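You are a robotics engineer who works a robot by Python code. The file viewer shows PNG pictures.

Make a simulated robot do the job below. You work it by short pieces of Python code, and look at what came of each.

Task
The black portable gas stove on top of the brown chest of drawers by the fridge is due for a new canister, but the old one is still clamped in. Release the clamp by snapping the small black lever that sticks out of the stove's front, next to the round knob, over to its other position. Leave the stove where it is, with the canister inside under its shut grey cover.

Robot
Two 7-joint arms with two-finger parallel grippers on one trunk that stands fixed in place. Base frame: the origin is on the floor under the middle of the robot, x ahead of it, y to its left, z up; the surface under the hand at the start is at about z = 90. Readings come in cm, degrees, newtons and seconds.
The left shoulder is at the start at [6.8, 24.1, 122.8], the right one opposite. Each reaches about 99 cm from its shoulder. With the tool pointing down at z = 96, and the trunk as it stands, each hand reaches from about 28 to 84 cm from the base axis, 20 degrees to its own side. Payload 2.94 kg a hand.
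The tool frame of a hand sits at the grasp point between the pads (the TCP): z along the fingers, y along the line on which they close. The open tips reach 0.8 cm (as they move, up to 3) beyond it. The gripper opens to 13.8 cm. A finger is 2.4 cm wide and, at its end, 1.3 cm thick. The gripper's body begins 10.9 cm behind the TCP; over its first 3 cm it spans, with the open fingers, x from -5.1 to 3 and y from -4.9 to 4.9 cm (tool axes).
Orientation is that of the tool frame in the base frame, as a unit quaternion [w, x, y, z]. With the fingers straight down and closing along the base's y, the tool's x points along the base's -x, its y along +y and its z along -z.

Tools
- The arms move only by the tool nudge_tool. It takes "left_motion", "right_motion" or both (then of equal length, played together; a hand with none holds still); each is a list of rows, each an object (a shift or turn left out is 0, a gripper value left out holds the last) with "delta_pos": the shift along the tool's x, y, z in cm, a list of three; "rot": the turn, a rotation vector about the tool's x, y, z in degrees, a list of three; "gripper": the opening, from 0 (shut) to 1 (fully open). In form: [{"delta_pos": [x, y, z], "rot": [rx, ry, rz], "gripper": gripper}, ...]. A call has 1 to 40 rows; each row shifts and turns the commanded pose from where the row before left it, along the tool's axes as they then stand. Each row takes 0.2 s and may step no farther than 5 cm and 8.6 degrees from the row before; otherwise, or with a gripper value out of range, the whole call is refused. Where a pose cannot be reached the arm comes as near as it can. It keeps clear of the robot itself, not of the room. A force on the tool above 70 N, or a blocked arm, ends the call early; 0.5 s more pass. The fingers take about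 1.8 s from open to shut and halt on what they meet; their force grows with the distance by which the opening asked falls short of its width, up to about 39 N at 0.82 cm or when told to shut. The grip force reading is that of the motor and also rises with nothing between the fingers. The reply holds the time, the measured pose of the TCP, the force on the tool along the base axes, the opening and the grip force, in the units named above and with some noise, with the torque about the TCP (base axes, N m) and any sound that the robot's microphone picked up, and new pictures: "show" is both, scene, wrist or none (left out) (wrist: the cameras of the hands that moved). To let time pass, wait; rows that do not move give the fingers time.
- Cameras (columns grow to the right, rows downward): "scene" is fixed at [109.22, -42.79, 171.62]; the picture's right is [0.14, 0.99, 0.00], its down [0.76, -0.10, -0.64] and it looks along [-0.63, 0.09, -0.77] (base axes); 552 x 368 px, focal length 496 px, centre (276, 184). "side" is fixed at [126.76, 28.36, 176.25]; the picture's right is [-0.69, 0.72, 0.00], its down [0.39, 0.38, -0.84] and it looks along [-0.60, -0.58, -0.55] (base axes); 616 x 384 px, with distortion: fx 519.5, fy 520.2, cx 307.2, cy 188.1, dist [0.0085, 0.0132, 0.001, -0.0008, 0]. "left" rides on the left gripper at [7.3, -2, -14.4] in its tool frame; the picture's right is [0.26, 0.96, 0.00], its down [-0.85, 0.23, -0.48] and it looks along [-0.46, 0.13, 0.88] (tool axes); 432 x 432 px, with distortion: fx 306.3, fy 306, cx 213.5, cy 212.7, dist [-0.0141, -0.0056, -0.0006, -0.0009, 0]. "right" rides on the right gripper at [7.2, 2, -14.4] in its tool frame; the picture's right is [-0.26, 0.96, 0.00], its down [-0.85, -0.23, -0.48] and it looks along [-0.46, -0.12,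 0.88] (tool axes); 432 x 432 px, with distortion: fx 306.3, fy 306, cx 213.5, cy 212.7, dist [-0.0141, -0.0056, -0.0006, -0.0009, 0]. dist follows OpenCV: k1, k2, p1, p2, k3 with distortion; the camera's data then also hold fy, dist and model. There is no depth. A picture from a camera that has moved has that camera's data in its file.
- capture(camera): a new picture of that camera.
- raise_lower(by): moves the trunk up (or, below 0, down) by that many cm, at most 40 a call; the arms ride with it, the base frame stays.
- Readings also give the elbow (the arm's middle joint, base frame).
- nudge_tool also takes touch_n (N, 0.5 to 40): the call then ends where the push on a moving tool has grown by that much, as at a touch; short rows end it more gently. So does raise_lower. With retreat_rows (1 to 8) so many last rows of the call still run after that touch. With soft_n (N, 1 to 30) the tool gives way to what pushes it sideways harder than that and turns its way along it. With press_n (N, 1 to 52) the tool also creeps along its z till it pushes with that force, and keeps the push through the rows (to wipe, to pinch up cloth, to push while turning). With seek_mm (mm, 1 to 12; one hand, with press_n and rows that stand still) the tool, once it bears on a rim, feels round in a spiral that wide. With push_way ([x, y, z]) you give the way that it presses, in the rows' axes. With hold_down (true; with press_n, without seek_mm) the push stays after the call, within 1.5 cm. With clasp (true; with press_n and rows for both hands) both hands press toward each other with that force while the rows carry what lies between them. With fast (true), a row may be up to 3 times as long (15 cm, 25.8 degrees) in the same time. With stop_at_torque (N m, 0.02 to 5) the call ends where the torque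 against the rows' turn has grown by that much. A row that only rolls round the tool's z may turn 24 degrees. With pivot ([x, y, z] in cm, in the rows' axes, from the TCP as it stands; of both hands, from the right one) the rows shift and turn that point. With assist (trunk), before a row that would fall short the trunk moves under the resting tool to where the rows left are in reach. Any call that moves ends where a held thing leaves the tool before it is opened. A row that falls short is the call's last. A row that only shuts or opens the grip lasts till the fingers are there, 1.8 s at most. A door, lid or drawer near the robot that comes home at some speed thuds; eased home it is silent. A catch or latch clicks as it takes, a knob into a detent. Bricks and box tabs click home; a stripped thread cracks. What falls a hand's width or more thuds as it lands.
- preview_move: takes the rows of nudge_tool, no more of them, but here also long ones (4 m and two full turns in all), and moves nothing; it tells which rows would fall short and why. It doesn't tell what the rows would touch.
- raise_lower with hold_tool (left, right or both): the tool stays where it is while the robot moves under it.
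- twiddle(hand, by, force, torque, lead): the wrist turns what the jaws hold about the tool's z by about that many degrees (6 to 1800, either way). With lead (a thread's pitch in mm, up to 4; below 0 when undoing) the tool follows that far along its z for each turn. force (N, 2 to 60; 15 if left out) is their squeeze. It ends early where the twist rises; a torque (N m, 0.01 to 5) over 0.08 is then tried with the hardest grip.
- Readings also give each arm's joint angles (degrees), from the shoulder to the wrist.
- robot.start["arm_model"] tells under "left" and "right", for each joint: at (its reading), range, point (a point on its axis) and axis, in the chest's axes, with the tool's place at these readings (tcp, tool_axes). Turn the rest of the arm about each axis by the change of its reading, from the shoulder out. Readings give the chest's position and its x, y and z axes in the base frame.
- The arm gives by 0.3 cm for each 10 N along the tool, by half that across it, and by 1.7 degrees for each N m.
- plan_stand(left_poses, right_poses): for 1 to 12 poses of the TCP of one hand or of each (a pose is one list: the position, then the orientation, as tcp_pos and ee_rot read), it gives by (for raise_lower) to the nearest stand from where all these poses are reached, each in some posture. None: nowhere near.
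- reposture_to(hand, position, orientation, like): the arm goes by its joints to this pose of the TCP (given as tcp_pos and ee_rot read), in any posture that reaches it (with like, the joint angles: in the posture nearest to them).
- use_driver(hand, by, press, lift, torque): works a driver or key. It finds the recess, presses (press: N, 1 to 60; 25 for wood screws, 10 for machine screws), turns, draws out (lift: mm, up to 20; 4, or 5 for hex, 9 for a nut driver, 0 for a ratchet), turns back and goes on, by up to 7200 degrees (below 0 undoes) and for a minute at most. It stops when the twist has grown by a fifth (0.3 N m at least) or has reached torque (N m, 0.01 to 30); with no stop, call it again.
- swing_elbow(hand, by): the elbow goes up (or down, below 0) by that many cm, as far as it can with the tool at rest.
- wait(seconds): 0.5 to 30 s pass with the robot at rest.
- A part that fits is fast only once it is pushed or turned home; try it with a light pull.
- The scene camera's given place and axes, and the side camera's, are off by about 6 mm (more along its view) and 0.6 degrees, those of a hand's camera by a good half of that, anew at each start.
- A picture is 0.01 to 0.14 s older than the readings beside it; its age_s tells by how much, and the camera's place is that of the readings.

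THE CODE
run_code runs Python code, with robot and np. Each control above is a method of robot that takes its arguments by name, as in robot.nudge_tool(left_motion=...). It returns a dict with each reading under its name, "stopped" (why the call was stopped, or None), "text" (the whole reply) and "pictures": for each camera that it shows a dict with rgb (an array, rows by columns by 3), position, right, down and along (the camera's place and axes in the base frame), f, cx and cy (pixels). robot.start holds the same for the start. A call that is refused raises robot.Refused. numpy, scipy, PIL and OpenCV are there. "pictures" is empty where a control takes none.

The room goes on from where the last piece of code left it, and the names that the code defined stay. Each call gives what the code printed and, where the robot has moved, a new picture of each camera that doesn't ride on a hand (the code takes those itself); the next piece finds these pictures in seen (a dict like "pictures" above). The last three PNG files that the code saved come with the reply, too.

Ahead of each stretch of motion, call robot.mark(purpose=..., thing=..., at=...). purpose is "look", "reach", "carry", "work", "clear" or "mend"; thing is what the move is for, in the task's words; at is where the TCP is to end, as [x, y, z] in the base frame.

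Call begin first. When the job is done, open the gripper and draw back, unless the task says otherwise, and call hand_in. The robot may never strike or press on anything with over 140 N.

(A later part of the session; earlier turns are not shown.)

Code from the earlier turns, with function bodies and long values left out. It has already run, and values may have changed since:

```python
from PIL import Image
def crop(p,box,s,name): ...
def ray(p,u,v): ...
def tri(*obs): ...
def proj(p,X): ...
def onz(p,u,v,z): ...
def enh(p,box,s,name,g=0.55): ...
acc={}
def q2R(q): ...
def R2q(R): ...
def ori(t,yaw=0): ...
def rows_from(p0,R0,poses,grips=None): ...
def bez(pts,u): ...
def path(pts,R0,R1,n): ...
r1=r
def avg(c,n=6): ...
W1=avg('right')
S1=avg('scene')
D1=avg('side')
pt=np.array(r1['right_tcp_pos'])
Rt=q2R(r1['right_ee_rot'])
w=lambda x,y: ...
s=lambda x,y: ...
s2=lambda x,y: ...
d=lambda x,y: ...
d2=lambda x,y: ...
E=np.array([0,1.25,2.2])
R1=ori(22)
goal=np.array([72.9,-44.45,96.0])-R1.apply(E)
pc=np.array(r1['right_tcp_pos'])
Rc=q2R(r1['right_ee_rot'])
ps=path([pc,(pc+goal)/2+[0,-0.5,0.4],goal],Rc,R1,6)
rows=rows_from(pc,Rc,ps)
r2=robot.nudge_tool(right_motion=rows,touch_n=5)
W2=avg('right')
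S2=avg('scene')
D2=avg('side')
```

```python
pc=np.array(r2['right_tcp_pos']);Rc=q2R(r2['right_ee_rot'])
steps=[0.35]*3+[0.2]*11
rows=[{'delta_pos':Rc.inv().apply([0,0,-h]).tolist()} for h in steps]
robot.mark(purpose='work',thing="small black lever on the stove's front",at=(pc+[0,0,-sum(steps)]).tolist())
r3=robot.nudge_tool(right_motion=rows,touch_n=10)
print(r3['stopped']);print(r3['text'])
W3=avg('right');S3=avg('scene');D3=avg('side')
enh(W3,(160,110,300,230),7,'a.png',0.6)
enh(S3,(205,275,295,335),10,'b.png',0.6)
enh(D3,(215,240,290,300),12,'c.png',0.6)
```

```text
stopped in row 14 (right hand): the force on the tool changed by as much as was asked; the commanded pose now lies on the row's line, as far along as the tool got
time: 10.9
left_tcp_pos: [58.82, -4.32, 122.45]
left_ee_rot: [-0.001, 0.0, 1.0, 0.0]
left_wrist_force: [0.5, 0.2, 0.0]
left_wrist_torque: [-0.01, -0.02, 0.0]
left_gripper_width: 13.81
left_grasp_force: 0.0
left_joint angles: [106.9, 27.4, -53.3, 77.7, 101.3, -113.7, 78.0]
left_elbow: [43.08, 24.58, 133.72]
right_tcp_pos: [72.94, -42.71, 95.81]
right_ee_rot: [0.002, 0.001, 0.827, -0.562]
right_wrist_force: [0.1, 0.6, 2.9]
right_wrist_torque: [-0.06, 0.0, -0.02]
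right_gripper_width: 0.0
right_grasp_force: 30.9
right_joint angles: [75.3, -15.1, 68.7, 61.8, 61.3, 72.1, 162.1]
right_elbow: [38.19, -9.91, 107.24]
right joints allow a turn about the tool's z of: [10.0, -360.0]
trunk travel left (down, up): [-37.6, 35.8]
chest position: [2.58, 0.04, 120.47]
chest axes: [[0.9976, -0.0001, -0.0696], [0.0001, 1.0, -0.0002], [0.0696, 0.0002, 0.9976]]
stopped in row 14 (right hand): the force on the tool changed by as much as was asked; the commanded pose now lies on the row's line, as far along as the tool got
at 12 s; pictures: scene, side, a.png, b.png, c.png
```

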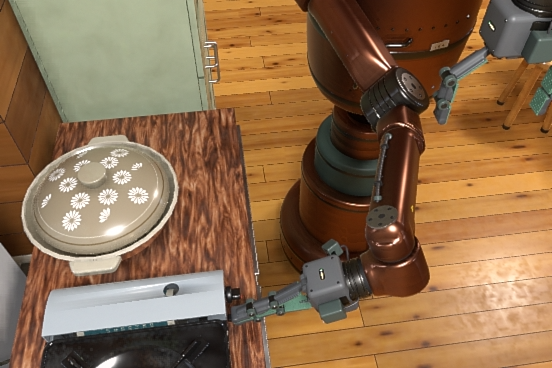

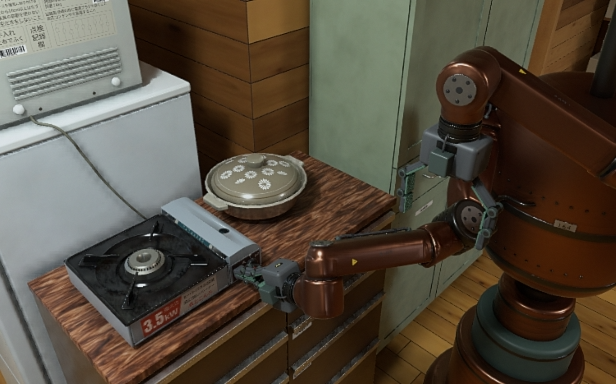

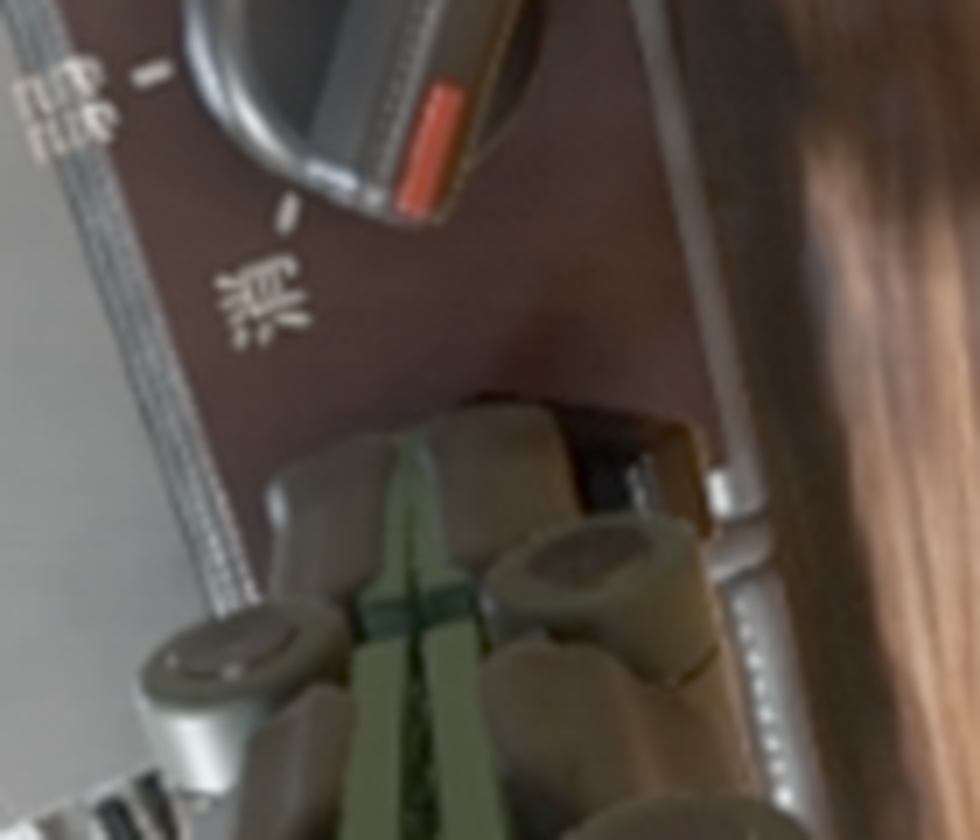

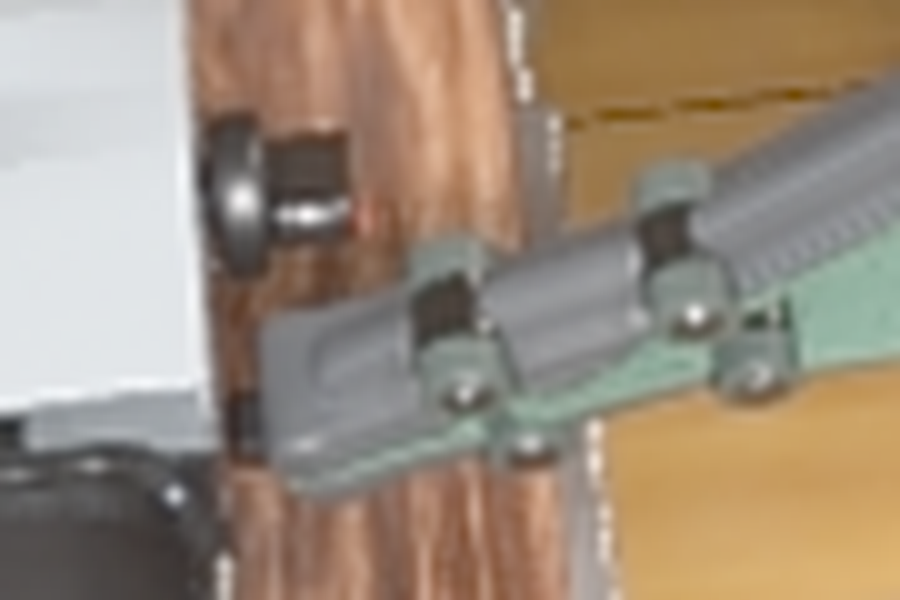

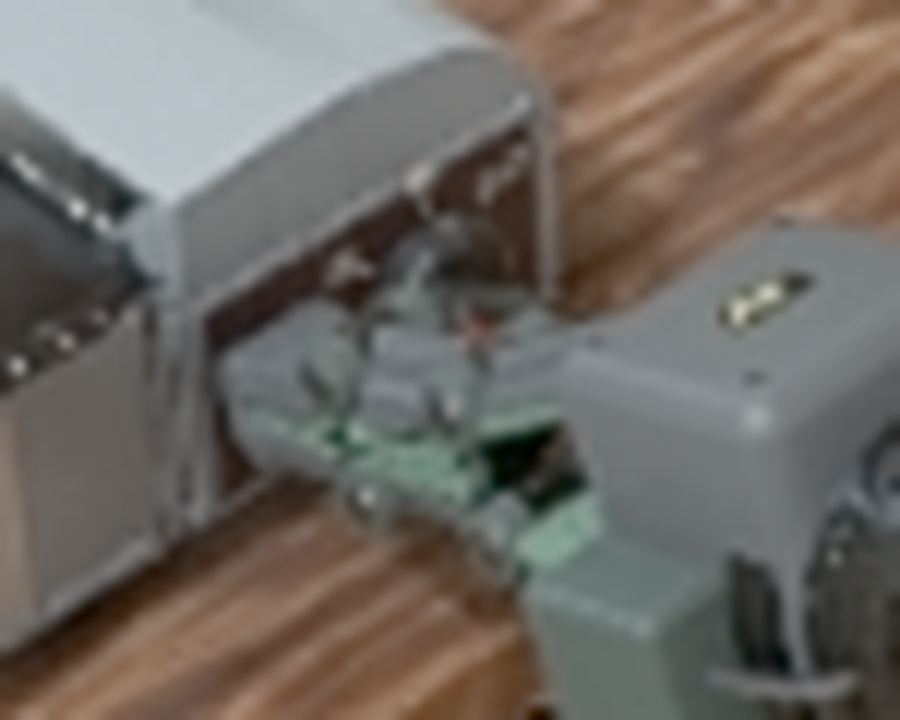

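```python
def onx(p,u,v,x):
    o,d_=ray(p,u,v);return (o+d_*(x-o[0])/d_[0]).round(2)
def ony(p,u,v,y):
    o,d_=ray(p,u,v);return (o+d_*(y-o[1])/d_[1]).round(2)
w2=lambda x,y:(W2,160+x/7,110+y/7)
w3=lambda x,y:(W3,160+x/7,110+y/7)
print('tip',tri(w(475,255),w2(703,430)), 'base',tri(w(385,192),w2(643,335)))
for nm,a in [('W2 tip top',w2(703,430)),('W2 tip bot',w2(768,398)),('W2 base bot',w2(708,308)),('W3 tip top',w3(640,455)),('W3 tip bot',w3(690,425)),('W3 base bot',w3(495,393))]:
    print(nm,onx(*a,72.25),ony(*a,-45.9 if 'base' in nm else -43.4))
enh(W3,(210,145,280,205),14,'a.png',0.45)
```

```text
tip (array([ 72.17, -43.08,  94.91]), [0.06, 0.06]) base (array([ 72.34, -45.86,  93.97]), [0.08, 0.08])
W2 tip top [ 72.25 -43.37  94.82] [ 72.26 -43.4   94.8 ]
W2 tip bot [ 72.25 -43.45  94.16] [ 72.23 -43.4   94.19]
W2 base bot [ 72.25 -45.81  93.37] [ 72.29 -45.9   93.32]
W3 tip top [ 72.25 -43.58  92.79] [ 72.17 -43.4   92.87]
W3 tip bot [ 72.25 -43.75  92.22] [ 72.09 -43.4   92.38]
W3 base bot [ 72.25 -46.11  92.96] [ 72.17 -45.9   93.04]
at 12 s; pictures: a.png
```

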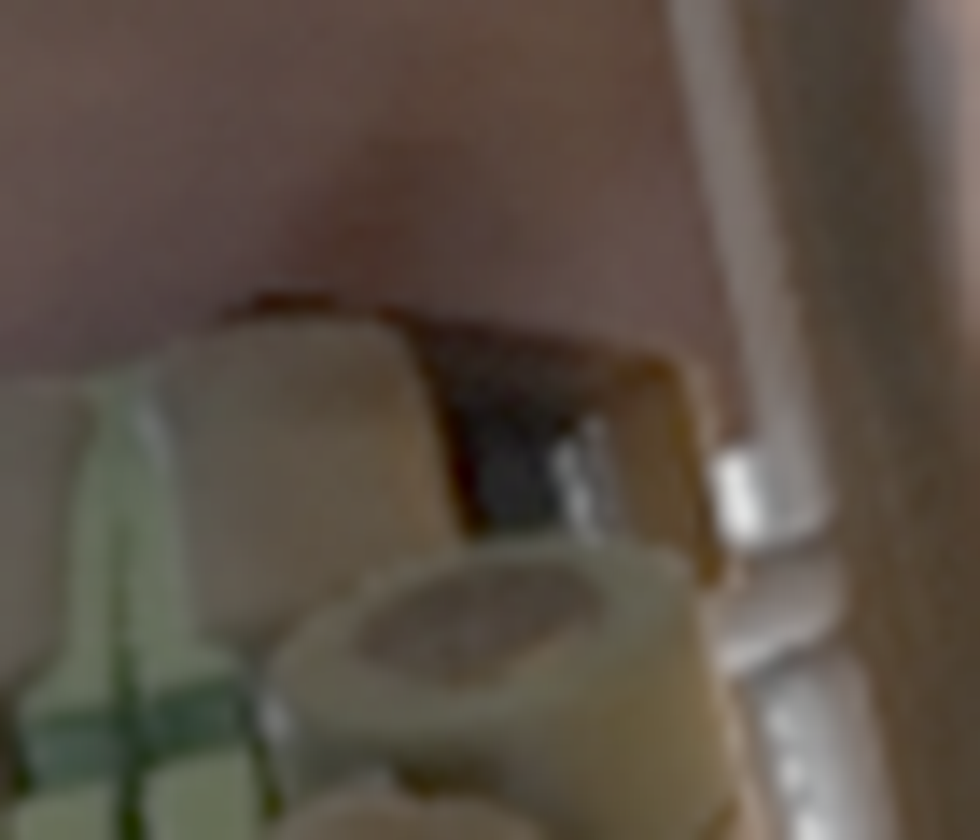

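```python
pc=np.array(r3['right_tcp_pos']);Rc=q2R(r3['right_ee_rot'])
goal=np.array([72.6,-33.5,99.5])
ps=path([pc,pc+[0,2.5,3.0],goal],Rc,Rc,12)
grips=[0,0,0,0.1,0.22,0.34,0.46,0.58,0.7,0.82,0.92,1]
rows=rows_from(pc,Rc,ps,grips)
pv=robot.preview_move(right_motion=rows)['text'];print(pv)
assert 'every row' in pv
robot.mark(purpose='clear',thing="small black lever on the stove's front",at=goal.tolist())
r4=robot.nudge_tool(right_motion=rows)
print(r4['text'])
W4=avg('right');S4=avg('scene');D4=avg('side')
enh(W4,(130,40,310,200),5,'a.png',0.6)
def pair(a,b,box,s_,name):
    ims=[Image.fromarray((255*(np.asarray(p['rgb'])/255.)**0.6).astype(np.uint8)).crop(box) for p in (a,b)]
    ims=[i.resize((i.width*s_,i.height*s_),Image.LANCZOS) for i in ims]
    Image.fromarray(np.hstack([np.array(i) for i in ims])).save(name)
pair(acc['scene'],S4,(205,265,265,335),9,'b.png')
pair(acc['side'],D4,(215,235,275,295),9,'c.png')
```

```text
every row is in reach
time: 14.6
left_tcp_pos: [58.84, -4.35, 122.44]
left_ee_rot: [-0.001, 0.001, 1.0, 0.0]
left_wrist_force: [0.2, -0.3, 0.4]
left_wrist_torque: [-0.01, 0.01, -0.02]
left_gripper_width: 13.81
left_grasp_force: 0.0
left_joint angles: [106.9, 27.4, -53.3, 77.8, 101.3, -113.7, 78.0]
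left_elbow: [43.08, 24.58, 133.72]
right_tcp_pos: [72.72, -33.43, 99.53]
right_ee_rot: [0.001, 0.0, 0.83, -0.558]
right_wrist_force: [-0.2, 0.0, 0.2]
right_wrist_torque: [0.0, 0.01, 0.02]
right_gripper_width: 13.74
right_grasp_force: 0.1
right_joint angles: [79.4, -20.8, 65.6, 60.5, 59.4, 81.2, 163.0]
right_elbow: [36.92, -5.91, 109.42]
right joints allow a turn about the tool's z of: [10.0, -360.0]
trunk travel left (down, up): [-37.6, 35.8]
chest position: [2.61, 0.02, 120.48]
chest axes: [[0.9976, 0.0, -0.0698], [0.0, 1.0, 0.0], [0.0698, 0.0, 0.9976]]
at 15 s; pictures: scene, side, a.png, b.png, c.png
```

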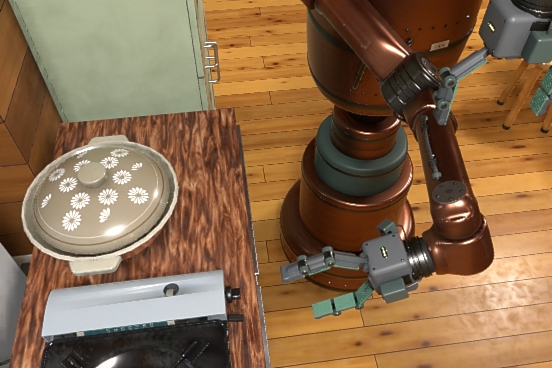

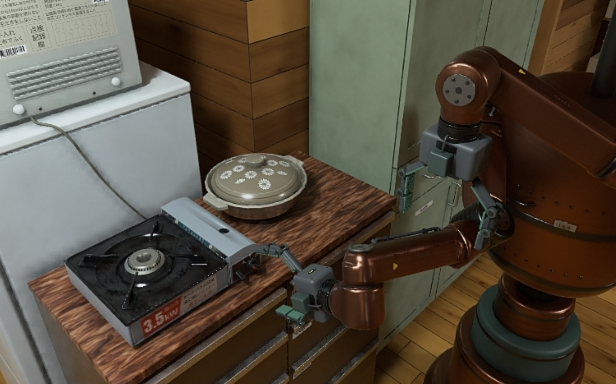

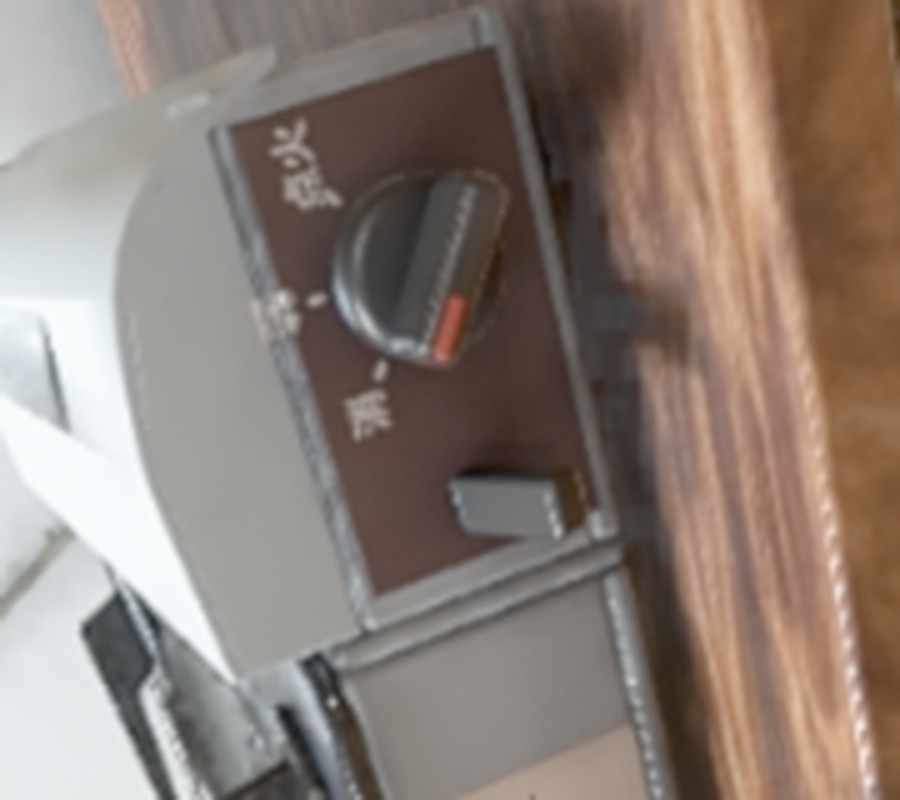

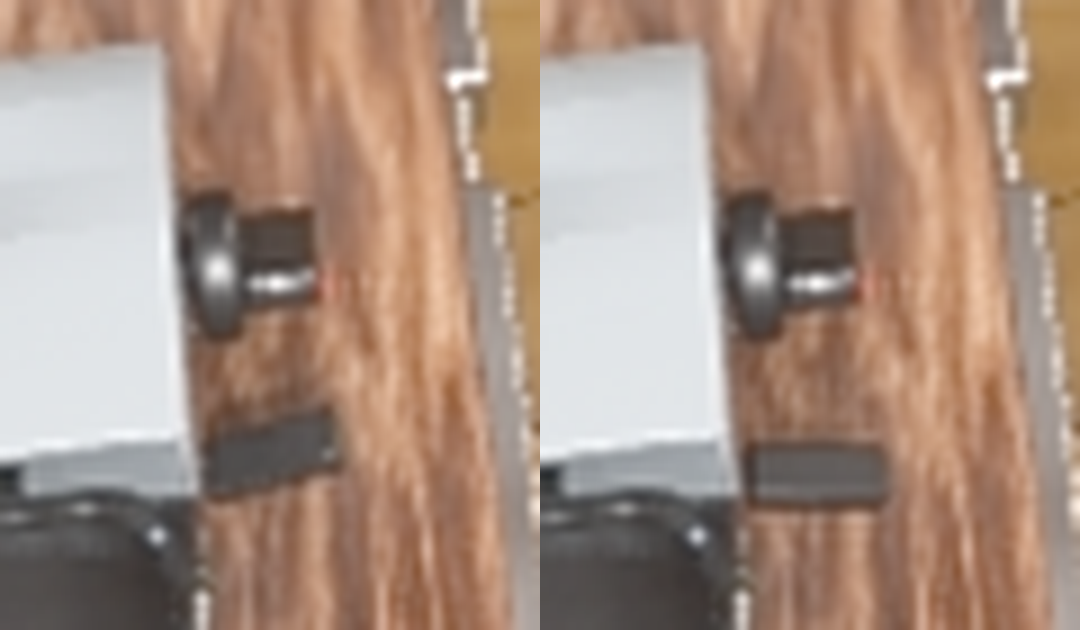

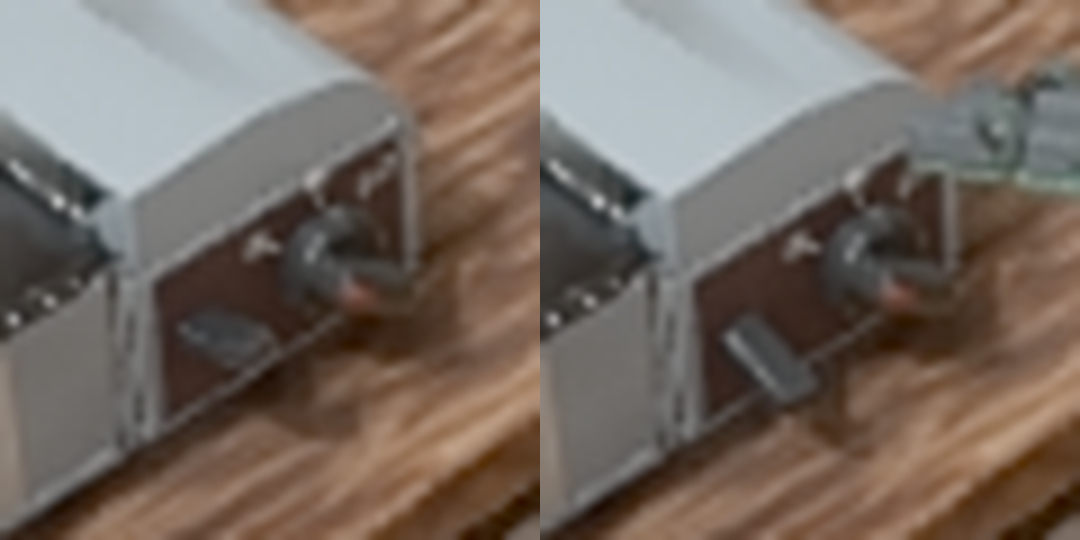

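Request:
hand_in()

```text
Handed in.
```

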